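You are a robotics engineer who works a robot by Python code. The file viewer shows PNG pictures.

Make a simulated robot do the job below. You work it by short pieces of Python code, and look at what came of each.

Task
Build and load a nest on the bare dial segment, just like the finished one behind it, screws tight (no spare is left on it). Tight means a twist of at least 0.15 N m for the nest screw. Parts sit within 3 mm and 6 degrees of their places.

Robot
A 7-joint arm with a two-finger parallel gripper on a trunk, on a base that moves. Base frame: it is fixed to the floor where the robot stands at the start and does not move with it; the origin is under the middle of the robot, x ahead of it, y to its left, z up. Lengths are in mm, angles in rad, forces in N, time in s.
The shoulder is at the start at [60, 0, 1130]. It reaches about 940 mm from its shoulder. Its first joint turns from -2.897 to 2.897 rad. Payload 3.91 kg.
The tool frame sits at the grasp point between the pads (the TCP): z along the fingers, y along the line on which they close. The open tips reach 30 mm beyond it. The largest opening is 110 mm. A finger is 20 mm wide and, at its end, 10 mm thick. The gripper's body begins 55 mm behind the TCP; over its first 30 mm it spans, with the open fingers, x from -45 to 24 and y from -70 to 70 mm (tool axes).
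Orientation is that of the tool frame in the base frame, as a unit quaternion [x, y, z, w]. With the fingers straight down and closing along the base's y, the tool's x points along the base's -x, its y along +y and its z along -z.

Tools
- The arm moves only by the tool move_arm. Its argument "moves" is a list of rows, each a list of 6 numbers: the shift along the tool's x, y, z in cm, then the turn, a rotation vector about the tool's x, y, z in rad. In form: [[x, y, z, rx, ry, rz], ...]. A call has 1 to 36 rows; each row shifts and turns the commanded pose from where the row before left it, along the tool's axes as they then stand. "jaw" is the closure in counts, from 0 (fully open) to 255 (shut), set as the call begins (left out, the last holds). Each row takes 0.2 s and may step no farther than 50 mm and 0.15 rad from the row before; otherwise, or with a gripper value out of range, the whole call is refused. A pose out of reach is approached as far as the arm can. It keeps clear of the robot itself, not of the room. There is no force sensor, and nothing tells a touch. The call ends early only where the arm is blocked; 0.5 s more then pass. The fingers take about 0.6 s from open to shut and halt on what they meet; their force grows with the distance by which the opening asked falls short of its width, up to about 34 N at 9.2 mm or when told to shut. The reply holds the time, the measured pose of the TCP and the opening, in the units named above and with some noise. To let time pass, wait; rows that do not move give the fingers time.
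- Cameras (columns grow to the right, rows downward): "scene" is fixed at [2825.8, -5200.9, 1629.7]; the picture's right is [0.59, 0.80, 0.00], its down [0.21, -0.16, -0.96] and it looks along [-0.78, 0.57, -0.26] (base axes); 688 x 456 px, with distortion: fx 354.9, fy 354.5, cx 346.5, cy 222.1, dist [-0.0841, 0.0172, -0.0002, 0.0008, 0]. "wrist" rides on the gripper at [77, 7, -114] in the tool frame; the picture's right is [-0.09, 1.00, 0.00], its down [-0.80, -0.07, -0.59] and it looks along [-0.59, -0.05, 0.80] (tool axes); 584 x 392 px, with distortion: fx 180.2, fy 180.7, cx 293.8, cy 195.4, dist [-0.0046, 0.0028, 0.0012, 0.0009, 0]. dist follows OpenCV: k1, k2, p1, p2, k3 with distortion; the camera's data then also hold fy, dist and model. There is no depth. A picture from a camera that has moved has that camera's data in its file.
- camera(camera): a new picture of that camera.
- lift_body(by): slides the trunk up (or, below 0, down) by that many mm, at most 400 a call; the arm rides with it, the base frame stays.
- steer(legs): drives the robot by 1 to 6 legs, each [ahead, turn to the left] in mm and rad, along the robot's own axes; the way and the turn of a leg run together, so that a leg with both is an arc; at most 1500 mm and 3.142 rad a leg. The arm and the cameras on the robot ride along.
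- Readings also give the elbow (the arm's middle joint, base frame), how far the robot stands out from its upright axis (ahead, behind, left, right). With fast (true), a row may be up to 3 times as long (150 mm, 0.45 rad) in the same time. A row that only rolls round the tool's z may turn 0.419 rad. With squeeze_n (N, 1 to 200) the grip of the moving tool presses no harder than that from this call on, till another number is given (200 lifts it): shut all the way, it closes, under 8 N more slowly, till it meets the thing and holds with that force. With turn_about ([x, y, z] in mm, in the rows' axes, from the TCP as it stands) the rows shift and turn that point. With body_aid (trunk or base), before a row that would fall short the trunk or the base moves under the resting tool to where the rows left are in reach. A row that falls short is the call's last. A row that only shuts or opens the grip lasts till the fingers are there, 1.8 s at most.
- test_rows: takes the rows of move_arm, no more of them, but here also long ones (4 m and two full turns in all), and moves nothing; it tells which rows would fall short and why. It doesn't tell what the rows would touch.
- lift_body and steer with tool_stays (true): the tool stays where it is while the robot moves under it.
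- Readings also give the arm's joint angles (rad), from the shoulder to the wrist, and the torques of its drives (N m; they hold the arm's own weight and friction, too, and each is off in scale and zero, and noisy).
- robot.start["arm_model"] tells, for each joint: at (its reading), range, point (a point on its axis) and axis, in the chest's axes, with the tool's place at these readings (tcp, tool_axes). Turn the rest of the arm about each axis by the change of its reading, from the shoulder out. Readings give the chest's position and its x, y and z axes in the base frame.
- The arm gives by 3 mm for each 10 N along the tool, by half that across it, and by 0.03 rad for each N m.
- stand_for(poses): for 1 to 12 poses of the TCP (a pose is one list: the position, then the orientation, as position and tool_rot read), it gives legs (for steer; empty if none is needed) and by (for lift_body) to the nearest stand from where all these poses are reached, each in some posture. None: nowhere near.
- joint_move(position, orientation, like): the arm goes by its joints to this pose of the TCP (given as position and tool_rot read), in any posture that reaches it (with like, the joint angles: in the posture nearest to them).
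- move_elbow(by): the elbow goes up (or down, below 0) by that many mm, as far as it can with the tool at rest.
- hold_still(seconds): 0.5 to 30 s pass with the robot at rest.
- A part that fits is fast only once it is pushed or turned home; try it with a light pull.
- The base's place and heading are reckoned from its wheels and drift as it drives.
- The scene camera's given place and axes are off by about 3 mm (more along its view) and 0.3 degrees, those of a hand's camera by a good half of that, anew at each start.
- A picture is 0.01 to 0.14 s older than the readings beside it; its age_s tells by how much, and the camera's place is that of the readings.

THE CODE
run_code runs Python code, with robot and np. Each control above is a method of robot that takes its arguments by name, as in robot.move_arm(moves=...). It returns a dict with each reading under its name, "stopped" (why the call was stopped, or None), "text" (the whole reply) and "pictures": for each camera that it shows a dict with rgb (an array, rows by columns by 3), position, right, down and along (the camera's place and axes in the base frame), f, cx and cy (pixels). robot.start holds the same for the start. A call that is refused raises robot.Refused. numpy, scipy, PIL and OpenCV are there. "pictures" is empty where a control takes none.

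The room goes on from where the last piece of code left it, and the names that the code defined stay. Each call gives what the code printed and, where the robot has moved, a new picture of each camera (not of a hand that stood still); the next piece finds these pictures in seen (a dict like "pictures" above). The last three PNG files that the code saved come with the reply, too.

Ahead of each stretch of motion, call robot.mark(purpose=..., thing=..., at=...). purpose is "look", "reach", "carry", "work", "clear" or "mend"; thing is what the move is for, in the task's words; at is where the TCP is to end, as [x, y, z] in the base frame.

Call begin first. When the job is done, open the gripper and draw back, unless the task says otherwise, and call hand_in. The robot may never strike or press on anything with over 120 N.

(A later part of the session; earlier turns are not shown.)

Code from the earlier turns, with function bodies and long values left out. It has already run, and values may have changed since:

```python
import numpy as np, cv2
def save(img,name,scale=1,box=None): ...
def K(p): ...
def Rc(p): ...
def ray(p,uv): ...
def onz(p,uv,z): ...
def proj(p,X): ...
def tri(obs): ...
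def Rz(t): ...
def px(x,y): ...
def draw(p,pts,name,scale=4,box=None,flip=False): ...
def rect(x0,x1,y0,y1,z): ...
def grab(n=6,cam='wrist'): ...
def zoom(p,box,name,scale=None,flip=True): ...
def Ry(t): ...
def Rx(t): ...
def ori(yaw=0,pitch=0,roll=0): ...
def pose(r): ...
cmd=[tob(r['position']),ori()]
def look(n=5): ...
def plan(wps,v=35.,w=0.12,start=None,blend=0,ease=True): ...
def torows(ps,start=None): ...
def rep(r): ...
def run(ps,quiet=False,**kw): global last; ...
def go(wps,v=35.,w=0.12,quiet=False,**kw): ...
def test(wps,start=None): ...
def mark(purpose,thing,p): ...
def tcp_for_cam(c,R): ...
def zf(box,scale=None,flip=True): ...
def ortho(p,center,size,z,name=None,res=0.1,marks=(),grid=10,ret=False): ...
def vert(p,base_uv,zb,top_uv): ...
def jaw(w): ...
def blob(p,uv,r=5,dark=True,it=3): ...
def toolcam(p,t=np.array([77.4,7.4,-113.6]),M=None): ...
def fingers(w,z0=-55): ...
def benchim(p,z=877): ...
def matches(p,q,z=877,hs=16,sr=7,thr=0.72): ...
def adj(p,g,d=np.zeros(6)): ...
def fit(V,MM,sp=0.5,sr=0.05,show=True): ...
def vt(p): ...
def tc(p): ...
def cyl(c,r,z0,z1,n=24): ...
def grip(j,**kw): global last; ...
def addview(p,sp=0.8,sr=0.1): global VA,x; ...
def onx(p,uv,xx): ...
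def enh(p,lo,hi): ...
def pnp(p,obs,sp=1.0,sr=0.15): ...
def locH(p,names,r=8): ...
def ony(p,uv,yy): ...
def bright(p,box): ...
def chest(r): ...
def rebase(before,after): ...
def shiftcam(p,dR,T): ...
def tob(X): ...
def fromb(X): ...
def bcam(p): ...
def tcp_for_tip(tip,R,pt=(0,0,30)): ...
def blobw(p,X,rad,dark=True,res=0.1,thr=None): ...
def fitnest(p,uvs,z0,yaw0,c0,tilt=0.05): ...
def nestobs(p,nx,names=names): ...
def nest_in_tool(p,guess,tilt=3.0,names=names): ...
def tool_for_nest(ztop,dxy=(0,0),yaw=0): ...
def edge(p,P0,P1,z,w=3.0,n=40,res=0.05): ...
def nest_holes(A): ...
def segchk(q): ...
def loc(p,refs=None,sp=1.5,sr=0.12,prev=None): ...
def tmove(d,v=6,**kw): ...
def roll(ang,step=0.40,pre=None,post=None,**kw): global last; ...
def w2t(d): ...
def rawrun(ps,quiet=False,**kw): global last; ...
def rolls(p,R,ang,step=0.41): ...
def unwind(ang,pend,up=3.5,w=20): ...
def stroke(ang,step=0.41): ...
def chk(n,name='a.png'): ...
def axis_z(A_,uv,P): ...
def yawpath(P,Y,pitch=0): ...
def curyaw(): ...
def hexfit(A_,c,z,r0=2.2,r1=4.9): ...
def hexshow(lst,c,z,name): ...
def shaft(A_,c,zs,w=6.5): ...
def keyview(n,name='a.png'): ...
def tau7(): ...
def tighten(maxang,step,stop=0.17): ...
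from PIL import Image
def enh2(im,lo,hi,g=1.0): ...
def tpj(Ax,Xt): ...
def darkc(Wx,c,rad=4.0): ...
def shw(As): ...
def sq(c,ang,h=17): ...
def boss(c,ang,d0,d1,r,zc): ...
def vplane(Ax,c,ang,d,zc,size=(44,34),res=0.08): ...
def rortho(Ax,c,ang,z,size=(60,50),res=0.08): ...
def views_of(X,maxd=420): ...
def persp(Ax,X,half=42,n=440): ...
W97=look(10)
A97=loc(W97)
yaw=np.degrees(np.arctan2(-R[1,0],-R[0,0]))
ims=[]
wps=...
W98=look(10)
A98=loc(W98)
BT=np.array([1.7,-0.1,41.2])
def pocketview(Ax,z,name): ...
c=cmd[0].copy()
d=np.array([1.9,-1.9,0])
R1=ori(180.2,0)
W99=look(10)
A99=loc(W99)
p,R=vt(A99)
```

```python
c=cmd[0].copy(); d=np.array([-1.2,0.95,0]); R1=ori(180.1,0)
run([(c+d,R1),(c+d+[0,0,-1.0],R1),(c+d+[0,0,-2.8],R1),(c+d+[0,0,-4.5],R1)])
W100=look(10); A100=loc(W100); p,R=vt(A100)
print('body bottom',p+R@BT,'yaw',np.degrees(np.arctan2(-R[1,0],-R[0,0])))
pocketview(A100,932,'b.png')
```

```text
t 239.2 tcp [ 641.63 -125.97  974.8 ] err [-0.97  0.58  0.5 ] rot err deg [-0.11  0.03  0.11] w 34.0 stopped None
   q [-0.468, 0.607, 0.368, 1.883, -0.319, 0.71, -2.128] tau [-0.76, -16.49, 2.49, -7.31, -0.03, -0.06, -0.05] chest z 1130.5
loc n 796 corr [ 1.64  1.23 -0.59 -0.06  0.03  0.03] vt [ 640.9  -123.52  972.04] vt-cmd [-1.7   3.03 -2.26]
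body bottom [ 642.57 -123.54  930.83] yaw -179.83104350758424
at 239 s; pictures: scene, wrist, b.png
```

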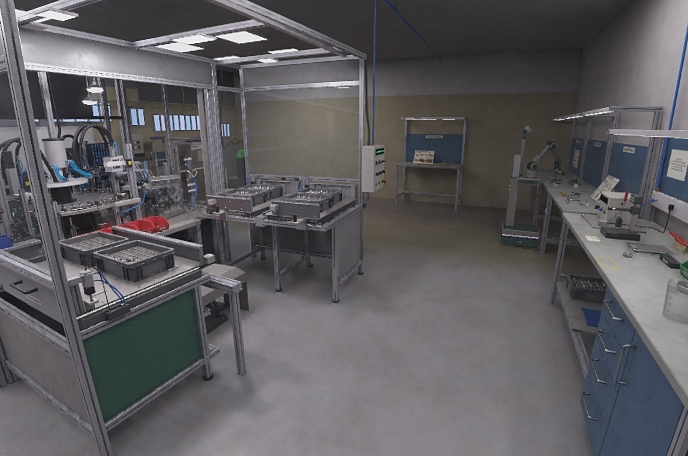

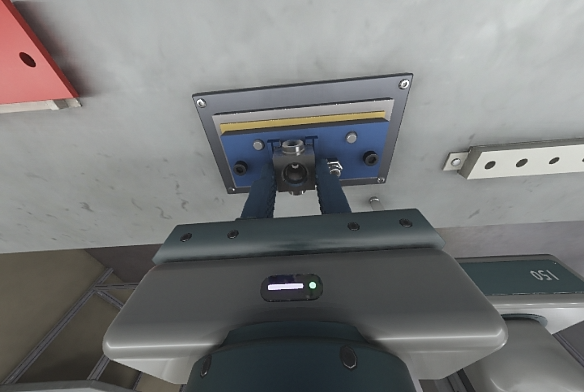

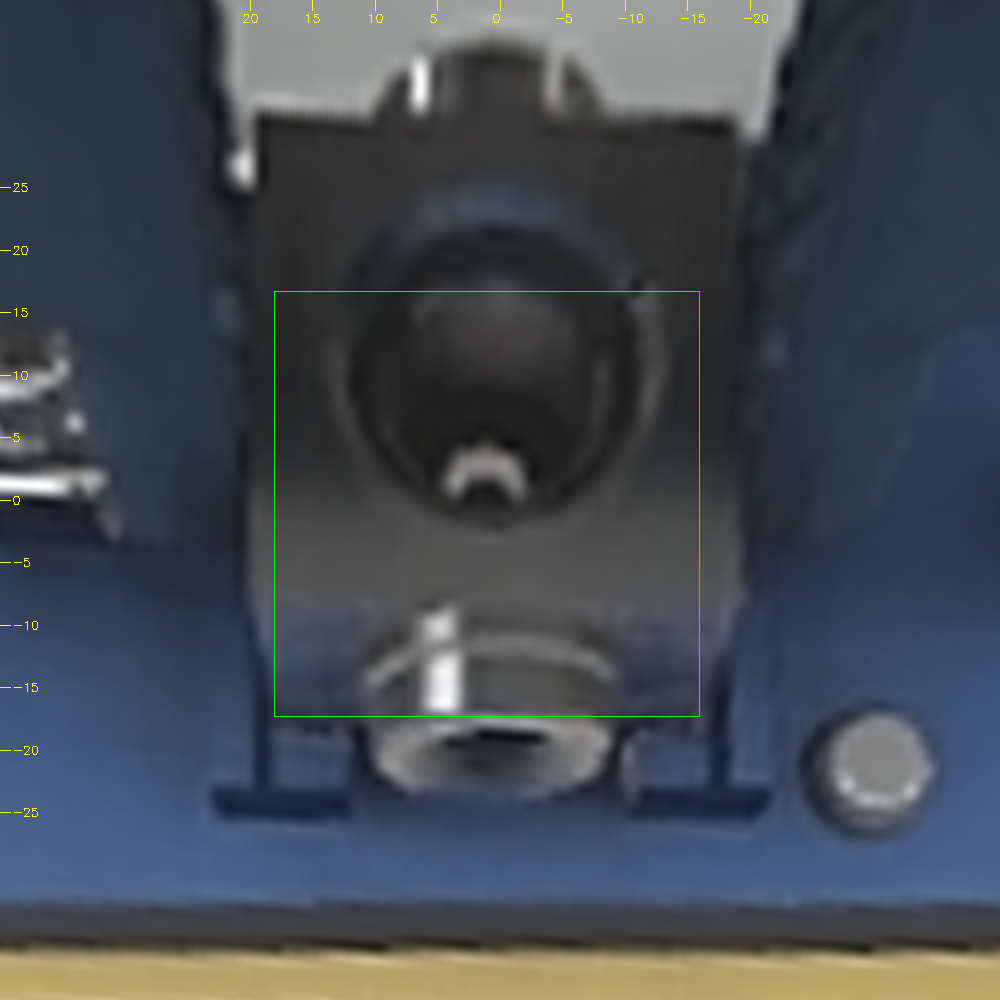

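```python
c=cmd[0].copy(); d=np.array([-0.3,0.3,0])
run([(c+d+[0,0,-z],cmd[1]) for z in (1.2,3,5,7,8.6)])
W101=look(10); A101=loc(W101); p,R=vt(A101)
print('body bottom',p+R@BT,'yaw',np.degrees(np.arctan2(-R[1,0],-R[0,0])))
pocketview(A101,932,'b.png')
ims=[cv2.resize(enh2(Wx['rgb'][130:205,265:325],0,180,0.8),None,fx=10,fy=10,interpolation=cv2.INTER_CUBIC)[::-1,::-1] for Wx in (W100,W101)]
Image.fromarray(np.hstack(ims)).save('a.png')
```

```text
t 240.4 tcp [ 641.26 -125.04  966.9 ] err [-1.04  1.21  1.2 ] rot err deg [-0.11  0.03  0.11] w 34.0 stopped None
   q [-0.473, 0.623, 0.363, 1.883, -0.328, 0.695, -2.121] tau [-0.98, -13.84, 2.37, -6.09, -0.12, -0.24, -0.07] chest z 1129.4
loc n 736 corr [1.1  2.32 0.99 0.   0.04 0.01] vt [ 640.48 -123.2   964.03] vt-cmd [-1.82  3.05 -1.67]
body bottom [ 642.15 -123.18  922.83] yaw -179.86072020632466
at 240 s; pictures: scene, wrist, b.png, a.png
```

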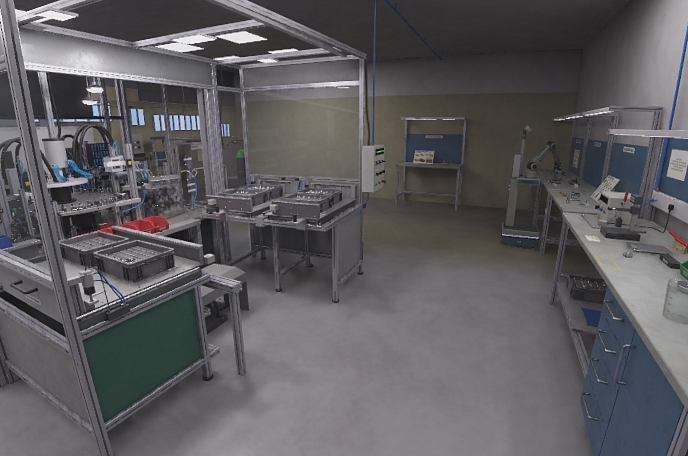

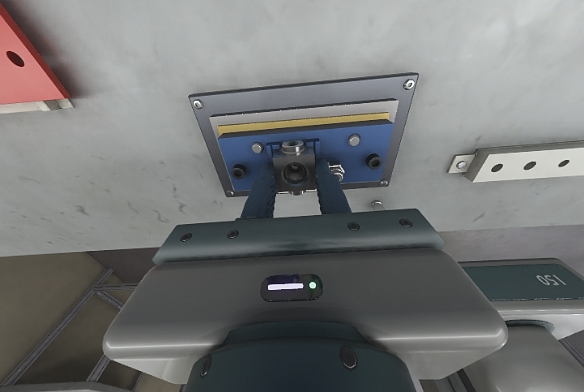

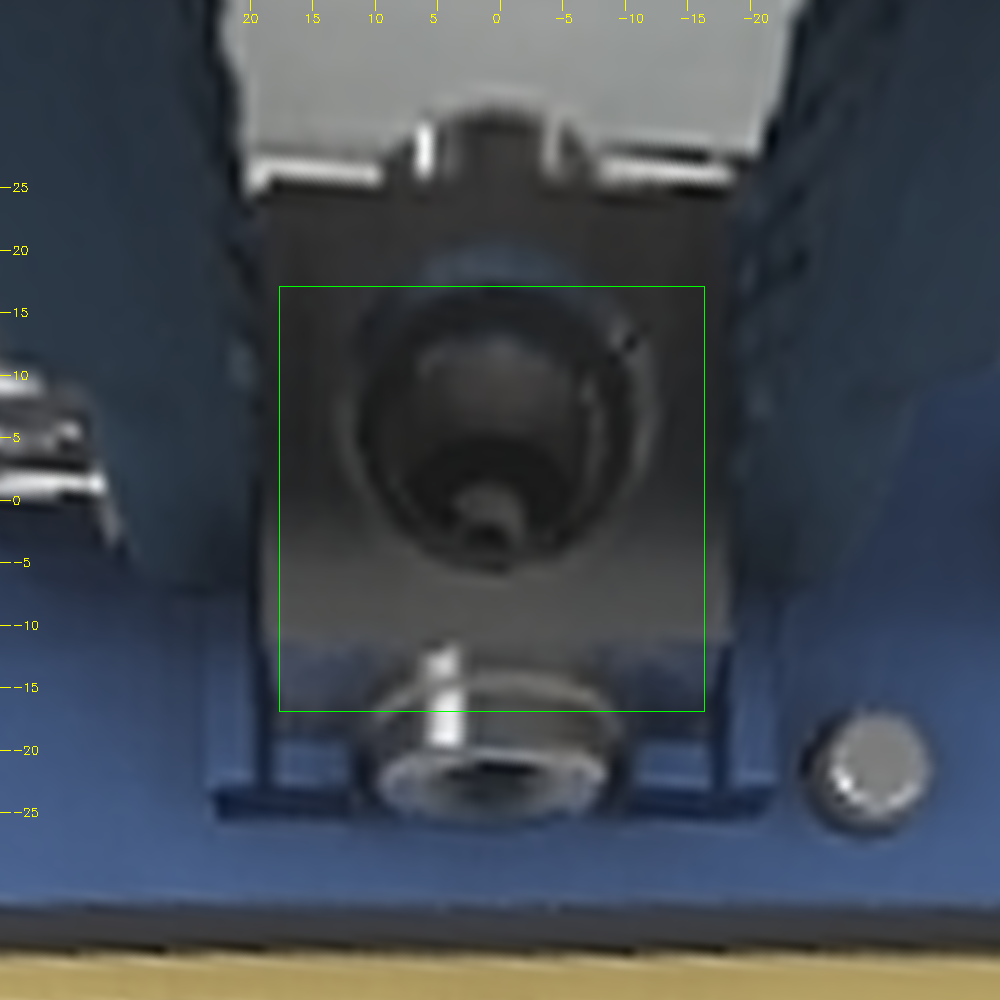

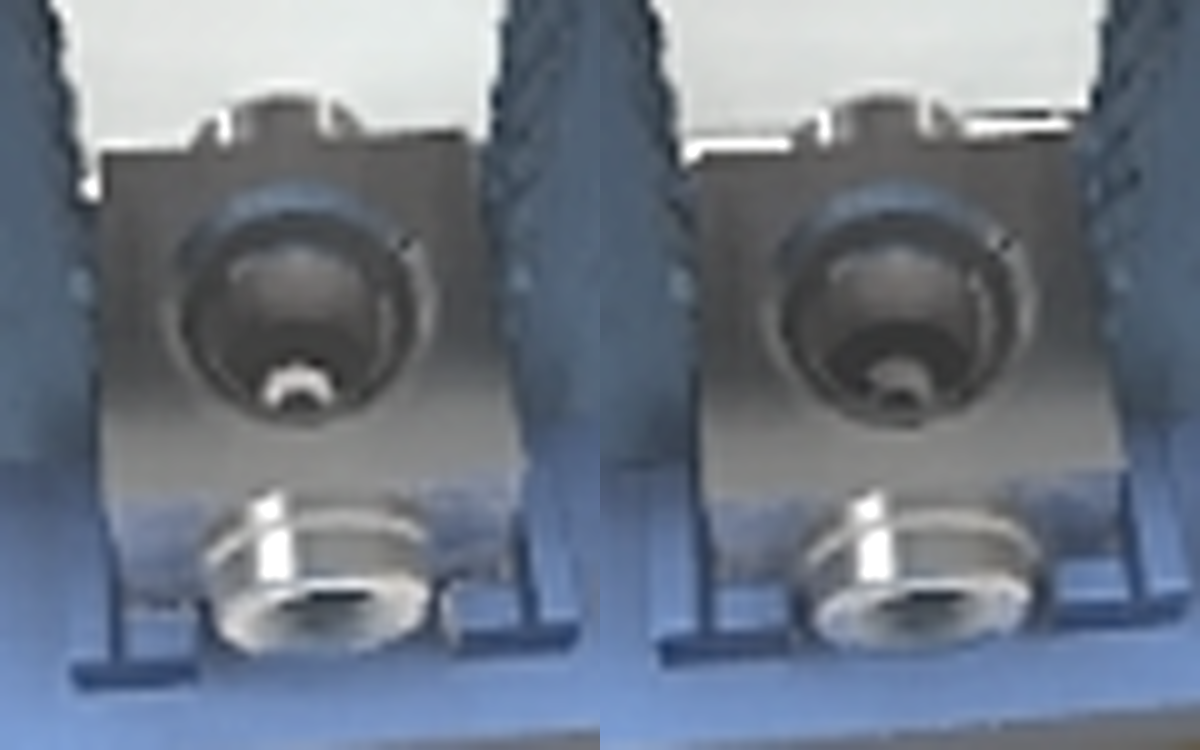

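```python
vs=views_of([548,-232,900.],460)
sel=[];pos=[]
for v in vs:
    if all(np.linalg.norm(v[3]-q)>50 for q in pos): sel.append(v[1]);pos.append(v[3]);print(v)
ims=[]
for k in (sel*6)[:6]:
    im=persp(globals()[k],[548,-232,897.],26); cv2.putText(im,k,(5,15),0,.5,(255,255,0),1); ims.append(im)
Image.fromarray(np.vstack([np.hstack(ims[:3]),np.hstack(ims[3:6])])).save('a.png')
ims=[]
for k in (sel*6)[:6]:
    im=rortho(globals()[k],(548,-232),0,911,(44,44),0.1); cv2.circle(im,(220,220),70,(255,0,0),1); cv2.putText(im,k,(35,45),0,.5,(255,255,0),1); ims.append(im)
Image.fromarray(np.vstack([np.hstack(ims[:3]),np.hstack(ims[3:6])])).save('b.png')
```

```text
(186, 'A5', array([464.,  79.]), array([ 529., -346., 1045.]))
(188, 'A91', array([398.,  63.]), array([ 628., -239., 1070.]))
(228, 'A4', array([420.,  68.]), array([ 533., -345., 1098.]))
(235, 'A7', array([81., 16.]), array([ 587.,  -83., 1078.]))
(274, 'A34', array([379., 197.]), array([ 758., -128., 1043.]))
(283, 'A70', array([311.,  43.]), array([ 574., -239., 1182.]))
(291, 'A71', array([233.,  82.]), array([ 573., -153., 1178.]))
(307, 'A69', array([359., 116.]), array([ 656., -273., 1185.]))
(331, 'A67', array([326., 173.]), array([ 717., -217., 1185.]))
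(334, 'A75', array([160.,  80.]), array([ 563.,  -55., 1182.]))
(363, 'A77', array([198., 173.]), array([ 594.,   -5., 1179.]))
(372, 'A1', array([269.,  82.]), array([ 525., -187., 1268.]))
at 240 s; pictures: a.png, b.png
```

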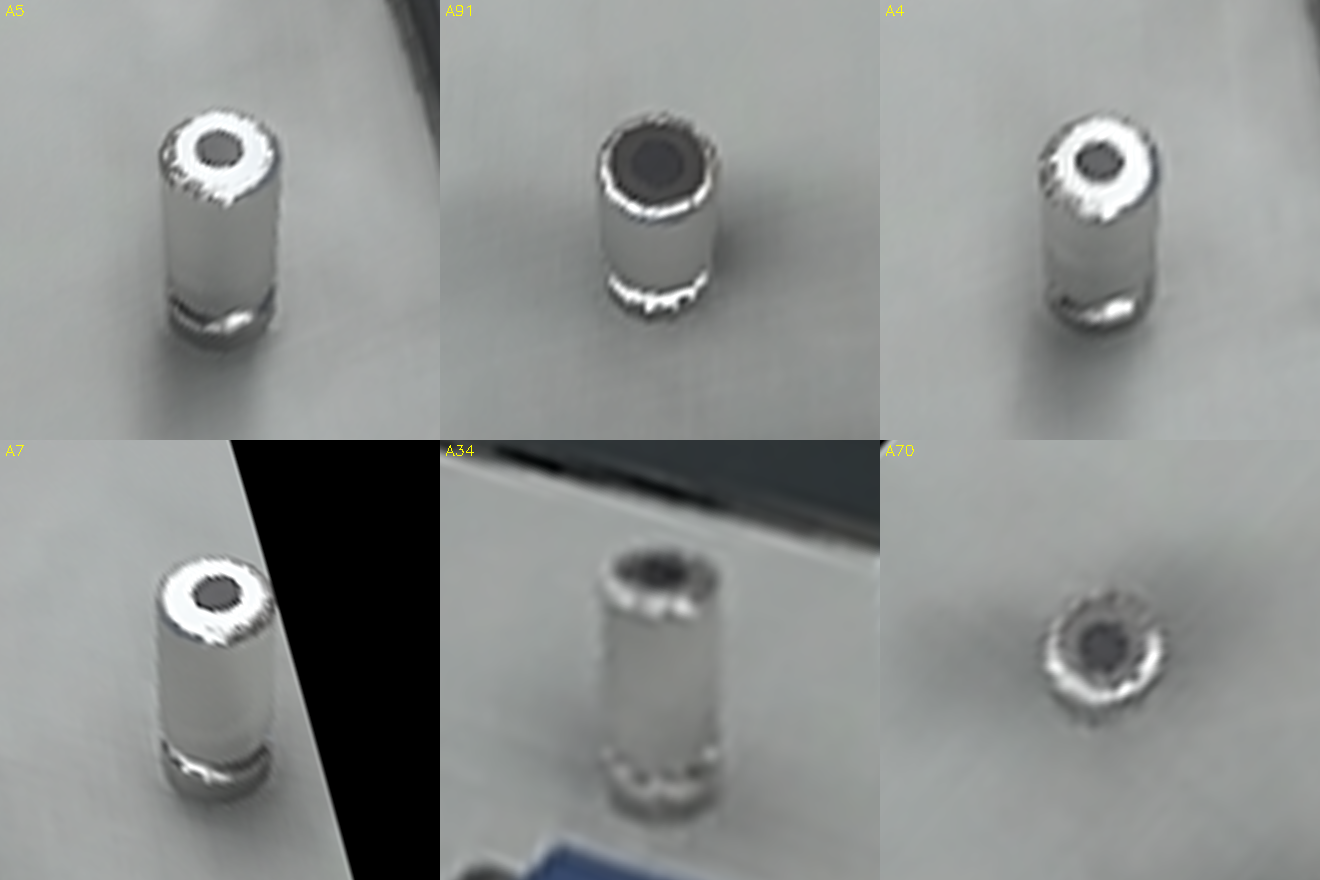

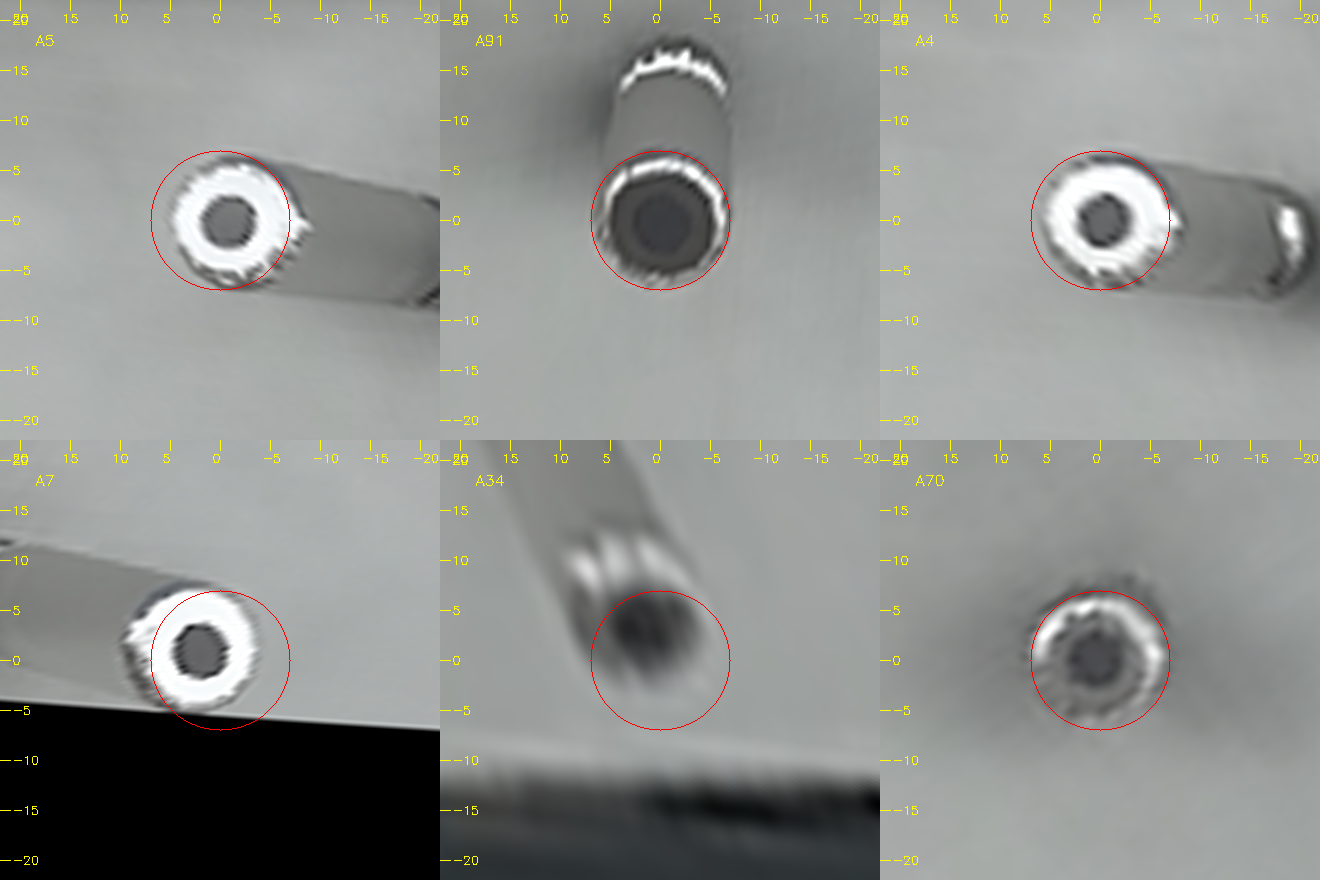

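```python
c=cmd[0].copy()
mark('clear','valve body',c+[0,0,30])
run([(c+[0,0,0.8],cmd[1]),(c+[0,0,1.2],cmd[1]),(c+[0,0,1.5],cmd[1]),(c+[0,0,8],cmd[1]),(c+[0,0,18],cmd[1]),(c+[0,0,29],cmd[1])],jaw=jaw(39.5))
W102=look(10); A102=loc(W102)
im=rortho(A102,(642.3,-135),180,945,(80,100),0.09)
Image.fromarray(im).save('a.png')
```

```text
t 242.3 tcp [ 640.02 -123.81  993.5 ] err [-2.28  2.44 -1.2 ] rot err deg [-0.11  0.03  0.11] w 40.0 stopped None
   q [-0.476, 0.572, 0.361, 1.873, -0.284, 0.747, -2.155] tau [-0.82, -14.96, 2.66, -7.59, 0.03, 0.17, -0.01] chest z 1129.9
loc n 888 corr [ 1.17  1.52 -0.61 -0.01 -0.07  0.11] vt [ 640.67 -122.46  990.34] vt-cmd [-1.63  3.79 -4.36]
at 242 s; pictures: scene, wrist, a.png
```

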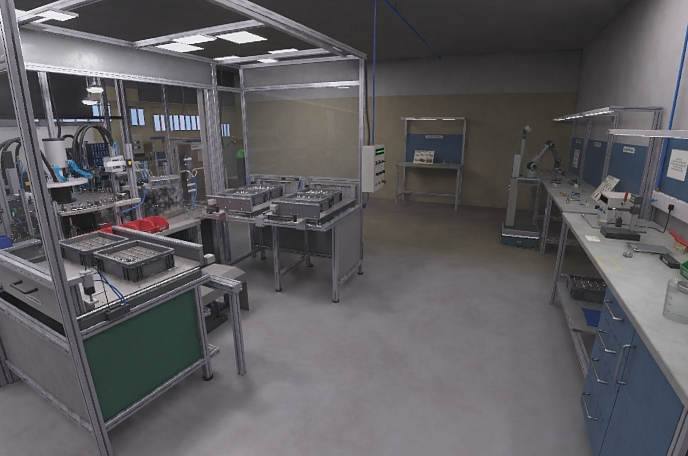

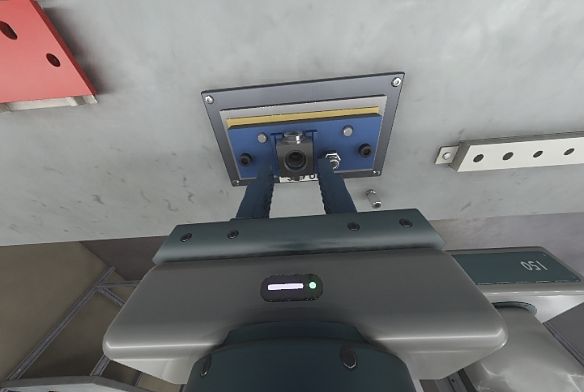

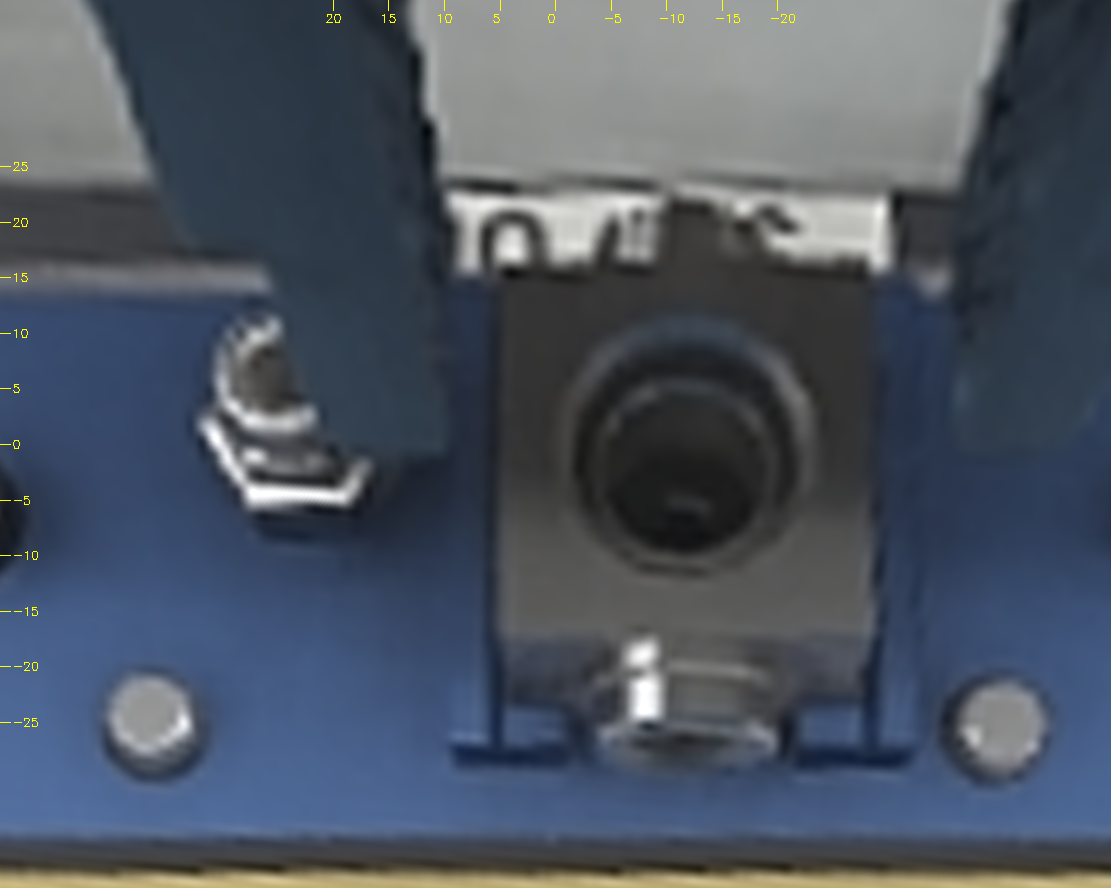

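```python
mark('reach','spool',[549.5,-235,929.7])
go([(np.array([575,-205,992.]),None),(np.array([549.5,-235,972.]),None),(np.array([549.5,-235,945.]),None)],v=34,jaw=jaw(32))
W103=look(10); A103=loc(W103); p,R=vt(A103)
im=rortho(A103,p,180,909.4,(60,60),0.07); n=im.shape[0]//2; cv2.circle(im,(n,n),int(6.7/0.07),(255,0,0),1)
Image.fromarray(im).save('a.png')
```

```text
t 244.2 tcp [ 547.22 -233.85  946.  ] err [-2.28  1.15  1.  ] rot err deg [-0.11  0.03  0.11] w 32.0 stopped None
   q [-0.421, 0.429, 0.326, 2.367, -0.353, 0.389, -2.101] tau [-0.58, -12.43, 1.65, -4.69, 0.01, 0.07, -0.01] chest z 1130.9
loc n 186 corr [ 2.38  0.32  0.27 -0.01 -0.05  0.11] vt [ 547.22 -231.68  943.1 ] vt-cmd [-2.28  3.32 -1.9 ]
at 244 s; pictures: scene, wrist, a.png
```

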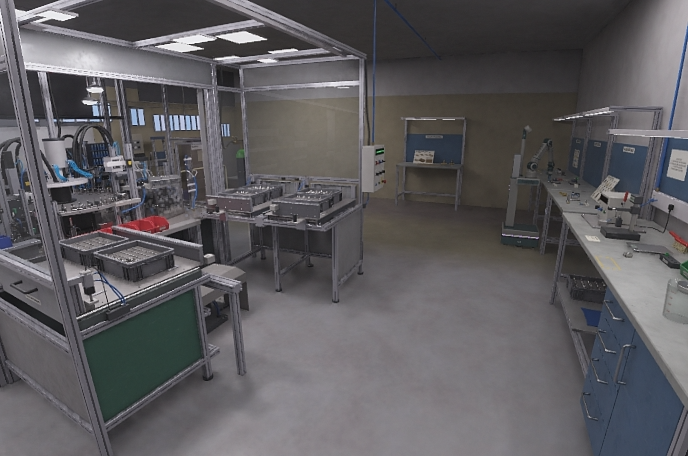

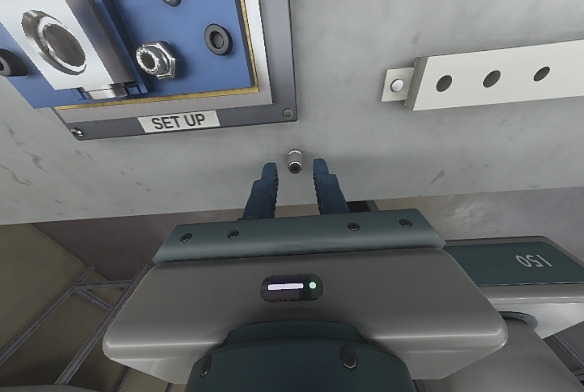

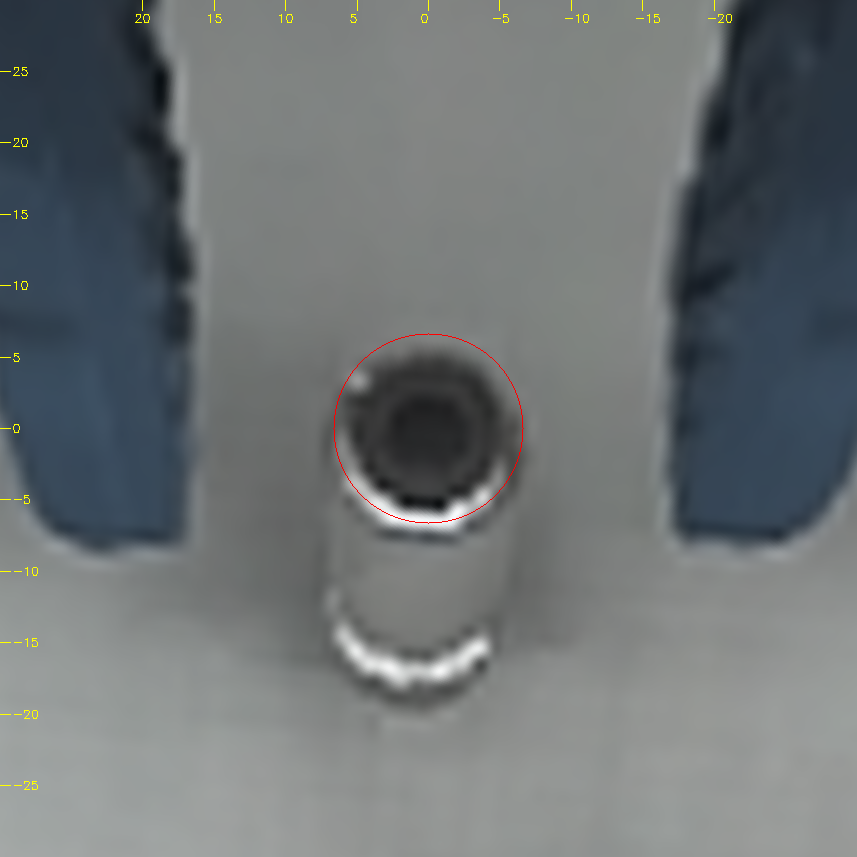

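```python
c=cmd[0].copy()
go([(c+[0,0,-16.4],None)],v=7)
W104=look(8); A104=loc(W104); p,R=vt(A104)
def spoolview(Ax,z,name):
    p,R=vt(Ax)
    im=rortho(Ax,p+R@[0,0,17],180,z,(60,60),0.07); n=im.shape[0]//2; cv2.circle(im,(n,n),int(6.7/0.07),(255,0,0),1)
    Image.fromarray(im).save(name)
spoolview(A104,909.4,'a.png')
```

```text
t 245.2 tcp [ 547.43 -234.09  928.1 ] err [-2.07  0.91 -0.5 ] rot err deg [-0.11  0.03  0.11] w 32.0 stopped None
   q [-0.456, 0.476, 0.284, 2.368, -0.393, 0.339, -2.066] tau [-1.64, -12.62, 1.77, -3.31, 0.02, 0.03, -0.04] chest z 1130.9
loc n 131 corr [ 3.05  1.16 -0.06 -0.05 -0.03 -0.01] vt [ 547.61 -232.15  925.49] vt-cmd [-1.89  2.85 -3.11]
at 245 s; pictures: scene, wrist, a.png
```

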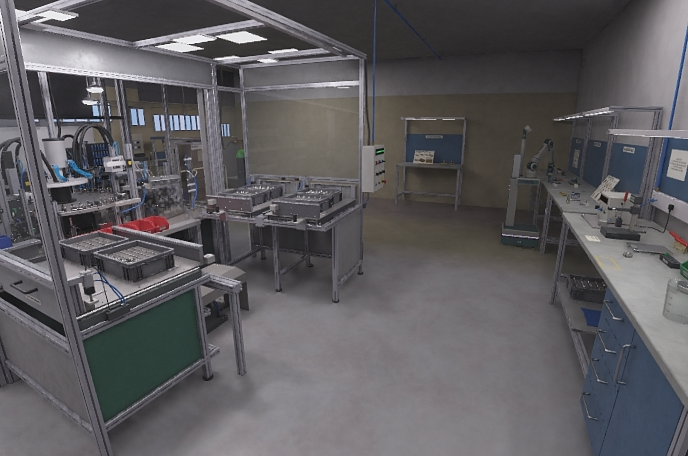

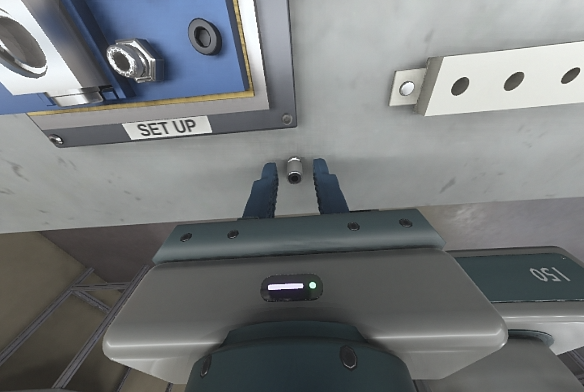

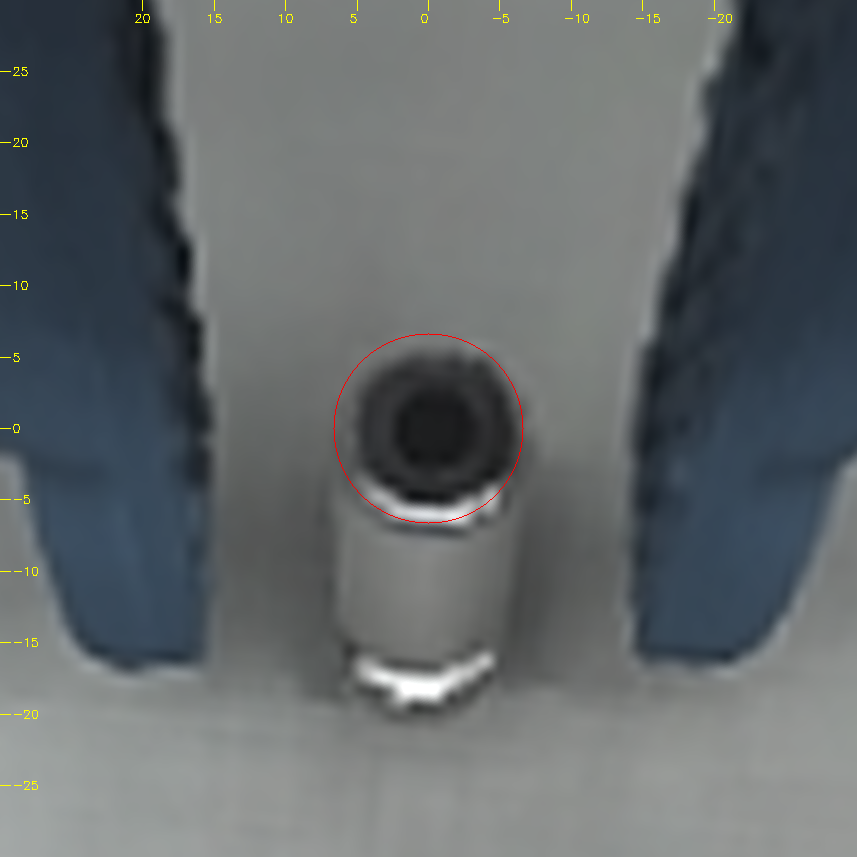

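```python
r=grip(255)
W105=look(8); A105=loc(W105); p,R=vt(A105)
spoolview(A105,909.4,'a.png')
def dcent(Ax,X,z,rad=4.2):
    im,Aa,Ll=ortho(Ax,X[:2],16,z,res=0.1,ret=True); g=im.astype(float).mean(2); AA,LL=np.meshgrid(Aa,Ll,indexing='ij'); c=np.array(X[:2],float)
    for _ in range(8):
        m=(AA-c[0])**2+(LL-c[1])**2<rad**2; th=np.median(g[m]); w=np.clip(th-g,0,None)*m
        c=np.array([(w*AA).sum(),(w*LL).sum()])/w.sum()
    return np.r_[c,z]
X=dcent(A105,p,909.4); ST=R.T@(X-p); print(X,ST)
```

```text
t 245.8 tcp [ 547.36 -233.82  928.  ] err [-2.14  1.18 -0.6 ] rot err deg [-0.11  0.03  0.11] w 12.3 stopped None
   q [-0.457, 0.476, 0.284, 2.368, -0.393, 0.339, -2.065] tau [-1.37, -12.13, 1.59, -4.2, 0.06, -0.01, 0.01] chest z 1130.9
loc n 129 corr [ 2.92  1.36  0.07 -0.06 -0.08 -0.  ] vt [ 547.58 -231.85  925.44] vt-cmd [-1.92  3.15 -3.16]
[ 547.83 -231.94  909.4 ] [ 0.26  0.06 16.04]
at 246 s; pictures: scene, wrist, a.png
```

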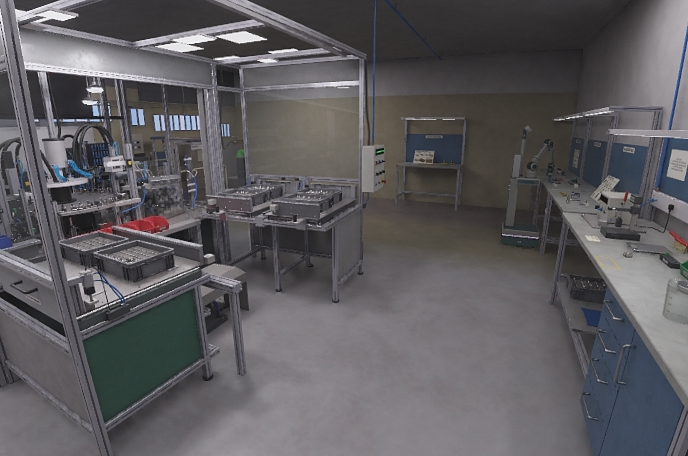

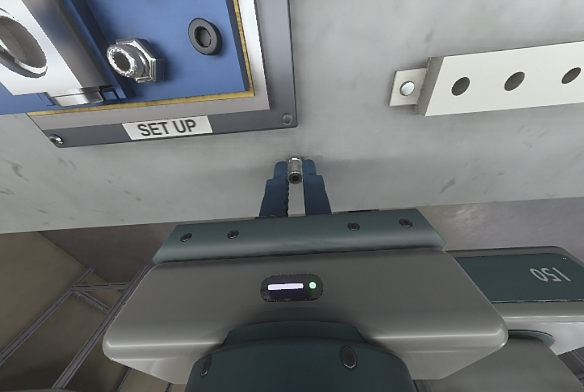

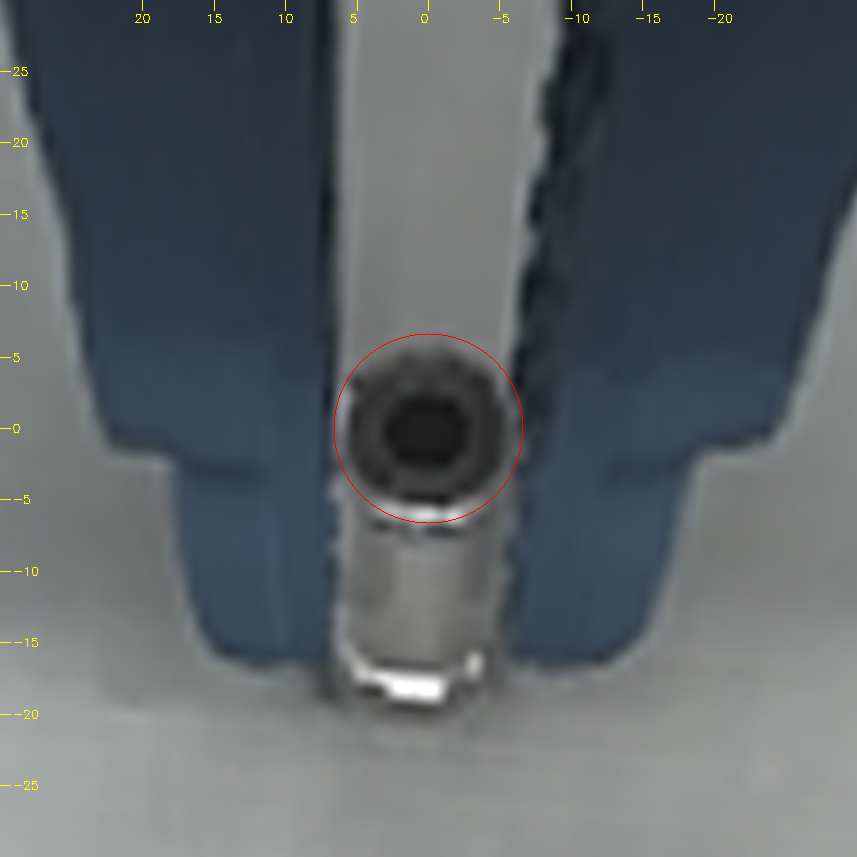

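```python
c=cmd[0].copy()
mark('carry','spool',[644.2,-126.3,980])
go([(c+[0,0,35],None),(np.array([570,-212,1002.]),None),(np.array([630,-142,1014.]),None),(np.array([644.2,-126.3,1009.]),None),(np.array([644.2,-126.3,998.]),None)],v=30)
W106=look(10); A106=loc(W106); p,R=vt(A106)
SB=np.array([0.26,0.06,48.1])
def boreview(Ax,name,z=944.7):
    p,R=vt(Ax); b=p+R@SB; X=dcent(Ax,p+R@ST,(p+R@ST)[2]); print('spool bottom',b,'top in tool',R.T@(X-p))
    im=enh2(rortho(Ax,(642.6,-123.0),180,z,(56,56),0.06),0,170,0.8); s=lambda v:int(round((28-v)/0.06))
    cv2.rectangle(im,(s(17),s(17)),(s(-17),s(-17)),(0,255,0),1); cv2.circle(im,(s(0),s(0)),int(11.5/0.06),(0,255,0),1)
    cv2.circle(im,(s(-(b[1]+123.0)),s(-(b[0]-642.6))),int(6.6/0.06),(255,0,0),1)
    Image.fromarray(im).save(name)
boreview(A106,'a.png')
```

```text
t 247.9 tcp [ 643.36 -124.68  997.2 ] err [-0.84  1.62 -0.8 ] rot err deg [-0.11  0.03  0.11] w 12.3 stopped None
   q [-0.461, 0.569, 0.377, 1.864, -0.29, 0.763, -2.154] tau [-1.35, -15.63, 2.55, -7.91, -0.12, 0.03, -0.01] chest z 1130.8
loc n 893 corr [ 1.47  1.82 -0.11 -0.14 -0.11  0.14] vt [ 642.96 -122.75  995.84] vt-cmd [-1.24  3.55 -2.16]
spool bottom [ 643.12 -122.94  947.74] top in tool [ 0.92  0.32 16.03]
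at 248 s; pictures: scene, wrist, a.png
```

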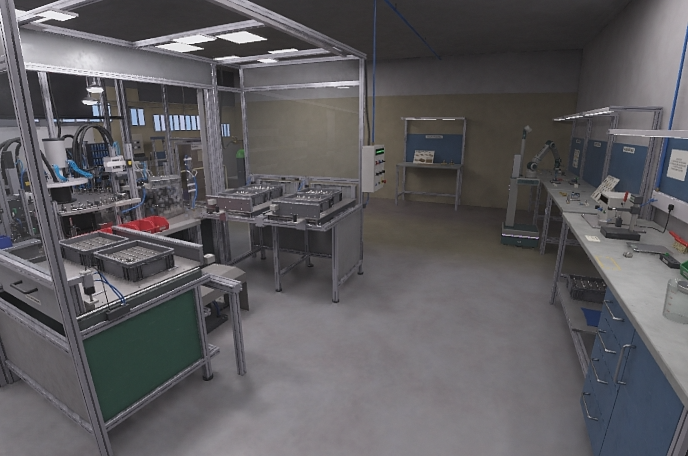

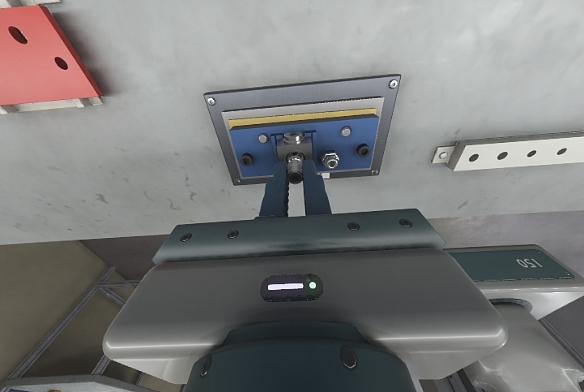

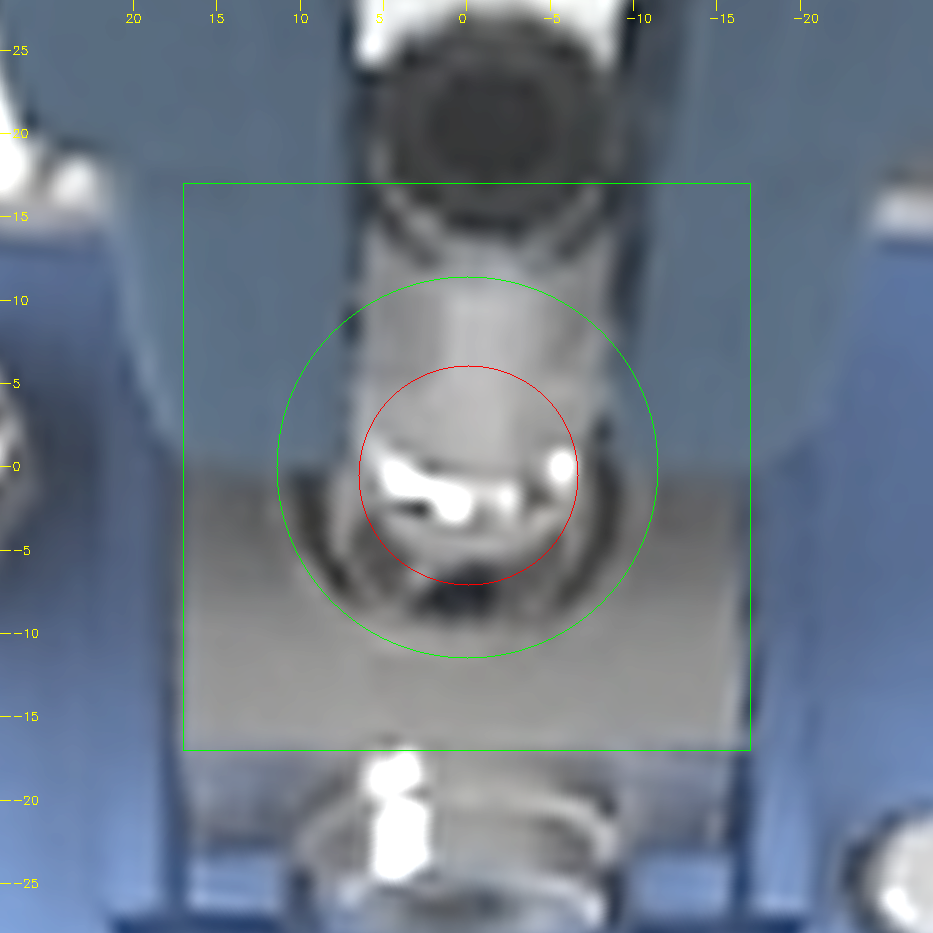

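```python
c=cmd[0].copy(); d=np.array([-0.25,0,0])
run([(c+d+[0,0,-z],cmd[1]) for z in (1.5,3.2,4.2)])
W107=look(10); A107=loc(W107); boreview(A107,'a.png')
```

```text
t 248.8 tcp [ 642.13 -124.39  992.7 ] err [-1.82  1.91 -1.1 ] rot err deg [-0.11  0.03  0.11] w 12.3 stopped None
   q [-0.464, 0.576, 0.375, 1.869, -0.293, 0.75, -2.149] tau [-0.52, -16.08, 2.45, -7.74, 0.07, 0.07, 0.0] chest z 1130.8
loc n 893 corr [ 2.47  1.    0.16 -0.08 -0.14  0.01] vt [ 641.39 -122.28  990.86] vt-cmd [-2.56  4.02 -2.94]
spool bottom [ 641.58 -122.44  942.76] top in tool [ 1.06  0.29 16.03]
at 249 s; pictures: scene, wrist, a.png
```

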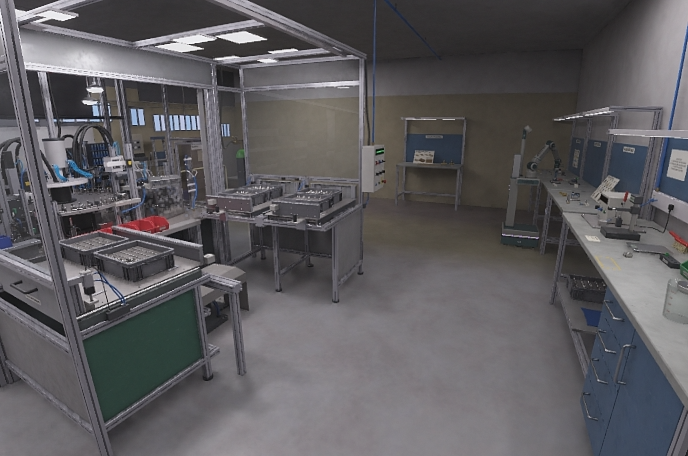

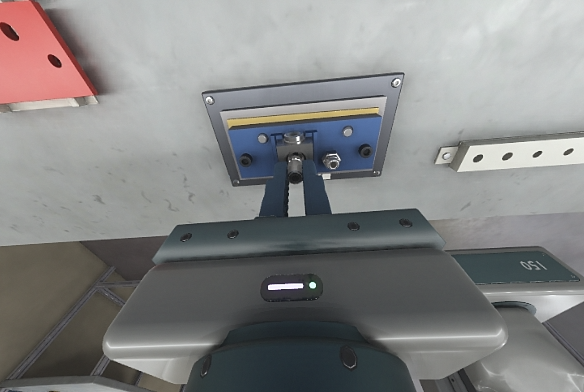

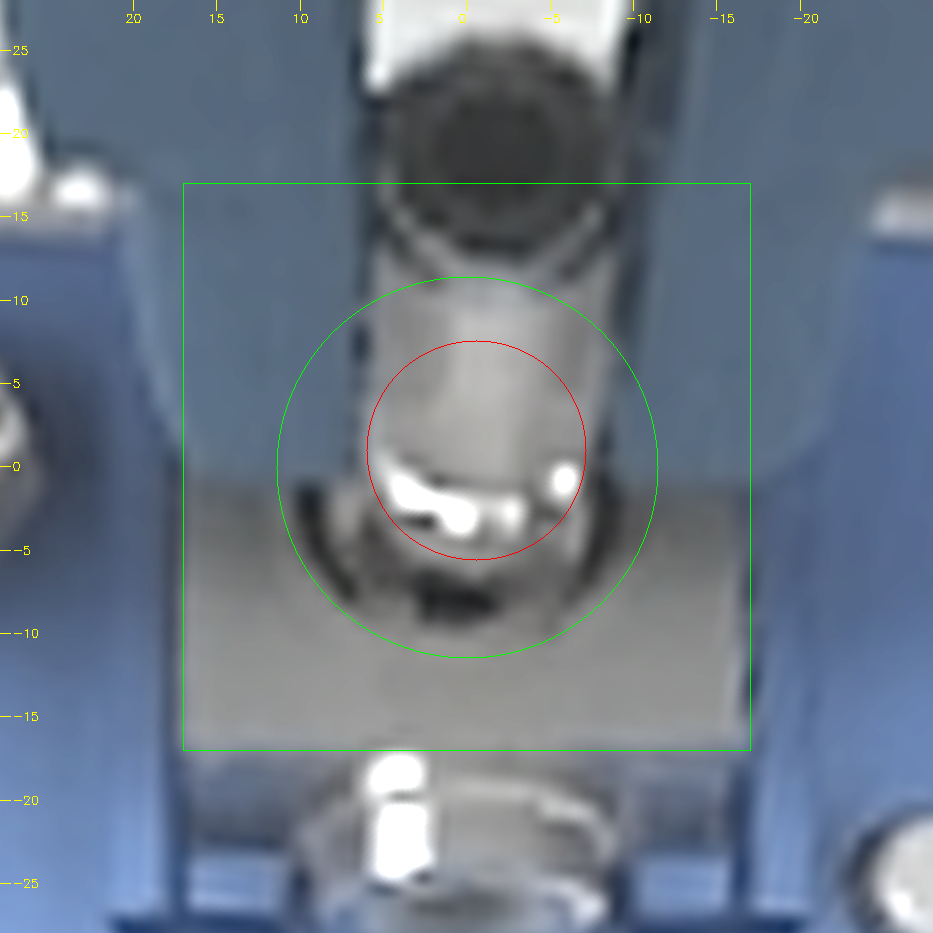

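```python
c=cmd[0].copy(); d=np.array([0.35,-0.4,0])
run([(c+d+[0,0,-z],cmd[1]) for z in (0.2,1.2,2.8,4.2)])
W108=look(10); A108=loc(W108); boreview(A108,'a.png')
```

```text
t 249.8 tcp [ 643.17 -124.8   991.2 ] err [-1.13  1.9   1.6 ] rot err deg [-0.08  0.14  0.11] w 12.3 stopped None
   q [-0.463, 0.586, 0.372, 1.868, -0.297, 0.745, -2.149] tau [-1.49, -15.14, 2.33, -8.22, -0.13, -0.07, -0.01] chest z 1130.8
loc n 832 corr [ 2.04  1.07 -0.04 -0.19 -0.1   0.06] vt [ 643.11 -123.27  986.55] vt-cmd [-1.19  3.43 -3.05]
spool bottom [ 643.24 -123.47  938.45] top in tool [ 0.86  0.2  16.03]
at 250 s; pictures: scene, wrist, a.png
```

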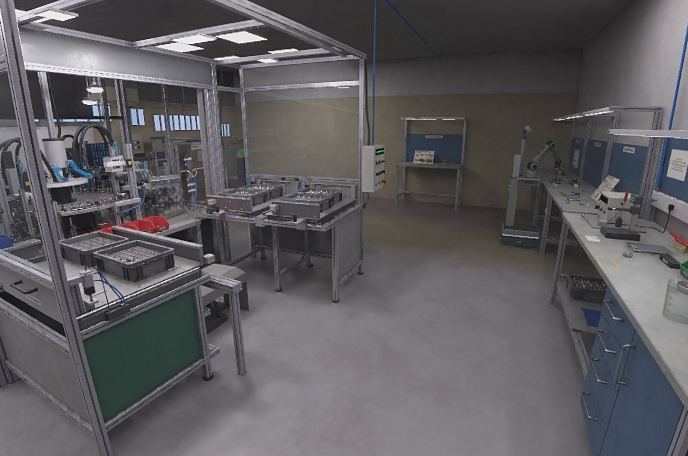

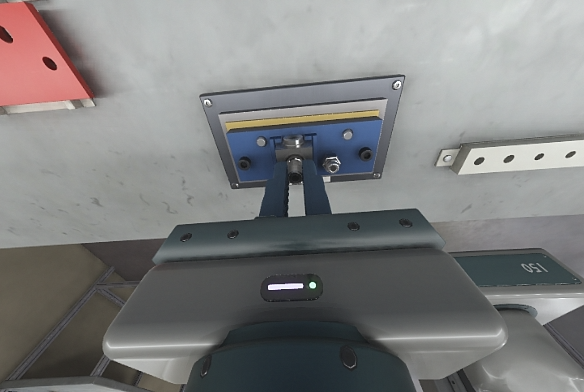

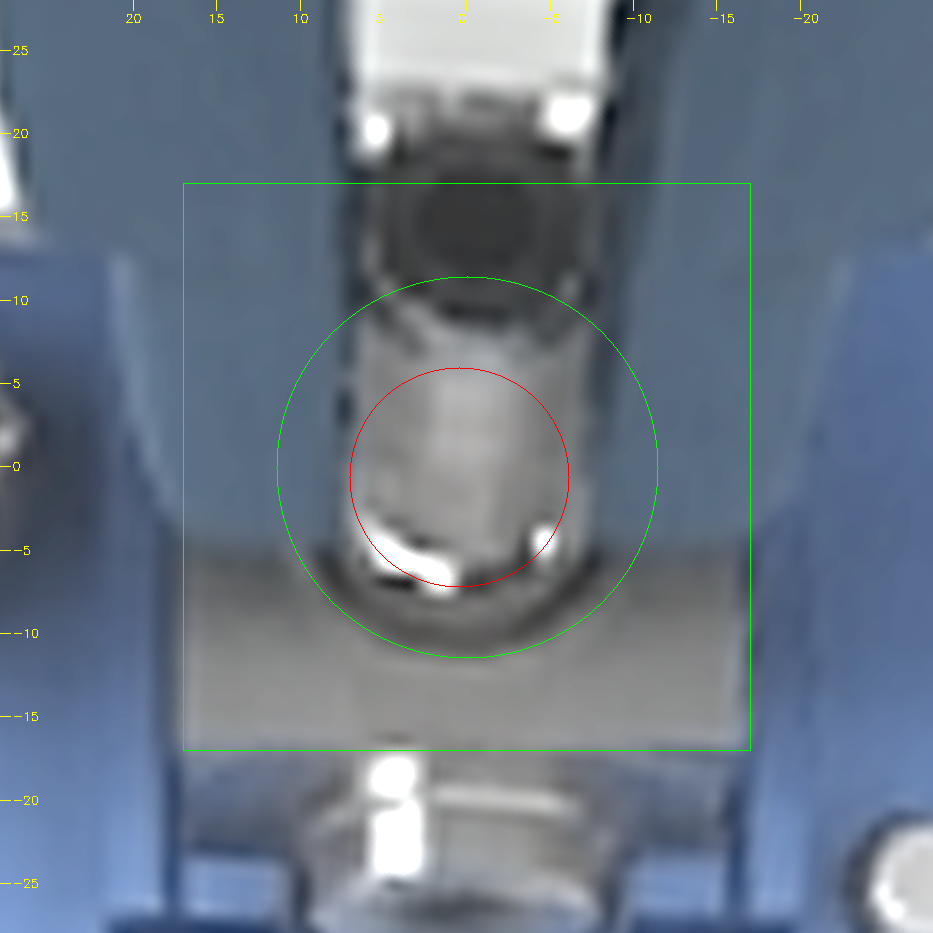

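```python
c=cmd[0].copy(); d=np.array([-0.1,0.05,0])
run([(c+d+[0,0,-z],cmd[1]) for z in (2,4.5,7,9.2,10.8)])
W109=look(10); A109=loc(W109); boreview(A109,'a.png')
```

```text
t 251.0 tcp [ 642.3 -124.5  977.8] err [-1.9   2.15 -1.  ] rot err deg [-0.11  0.03  0.11] w 12.3 stopped None
   q [-0.471, 0.602, 0.365, 1.876, -0.309, 0.719, -2.136] tau [-0.9, -15.67, 2.26, -7.3, -0.08, -0.05, 0.02] chest z 1130.8
loc n 808 corr [ 1.61  0.9  -0.52 -0.07 -0.02  0.14] vt [ 642.21 -122.91  976.27] vt-cmd [-1.99  3.74 -2.53]
spool bottom [ 642.41 -123.09  928.17] top in tool [ 1.    0.3  16.04]
at 251 s; pictures: scene, wrist, a.png
```

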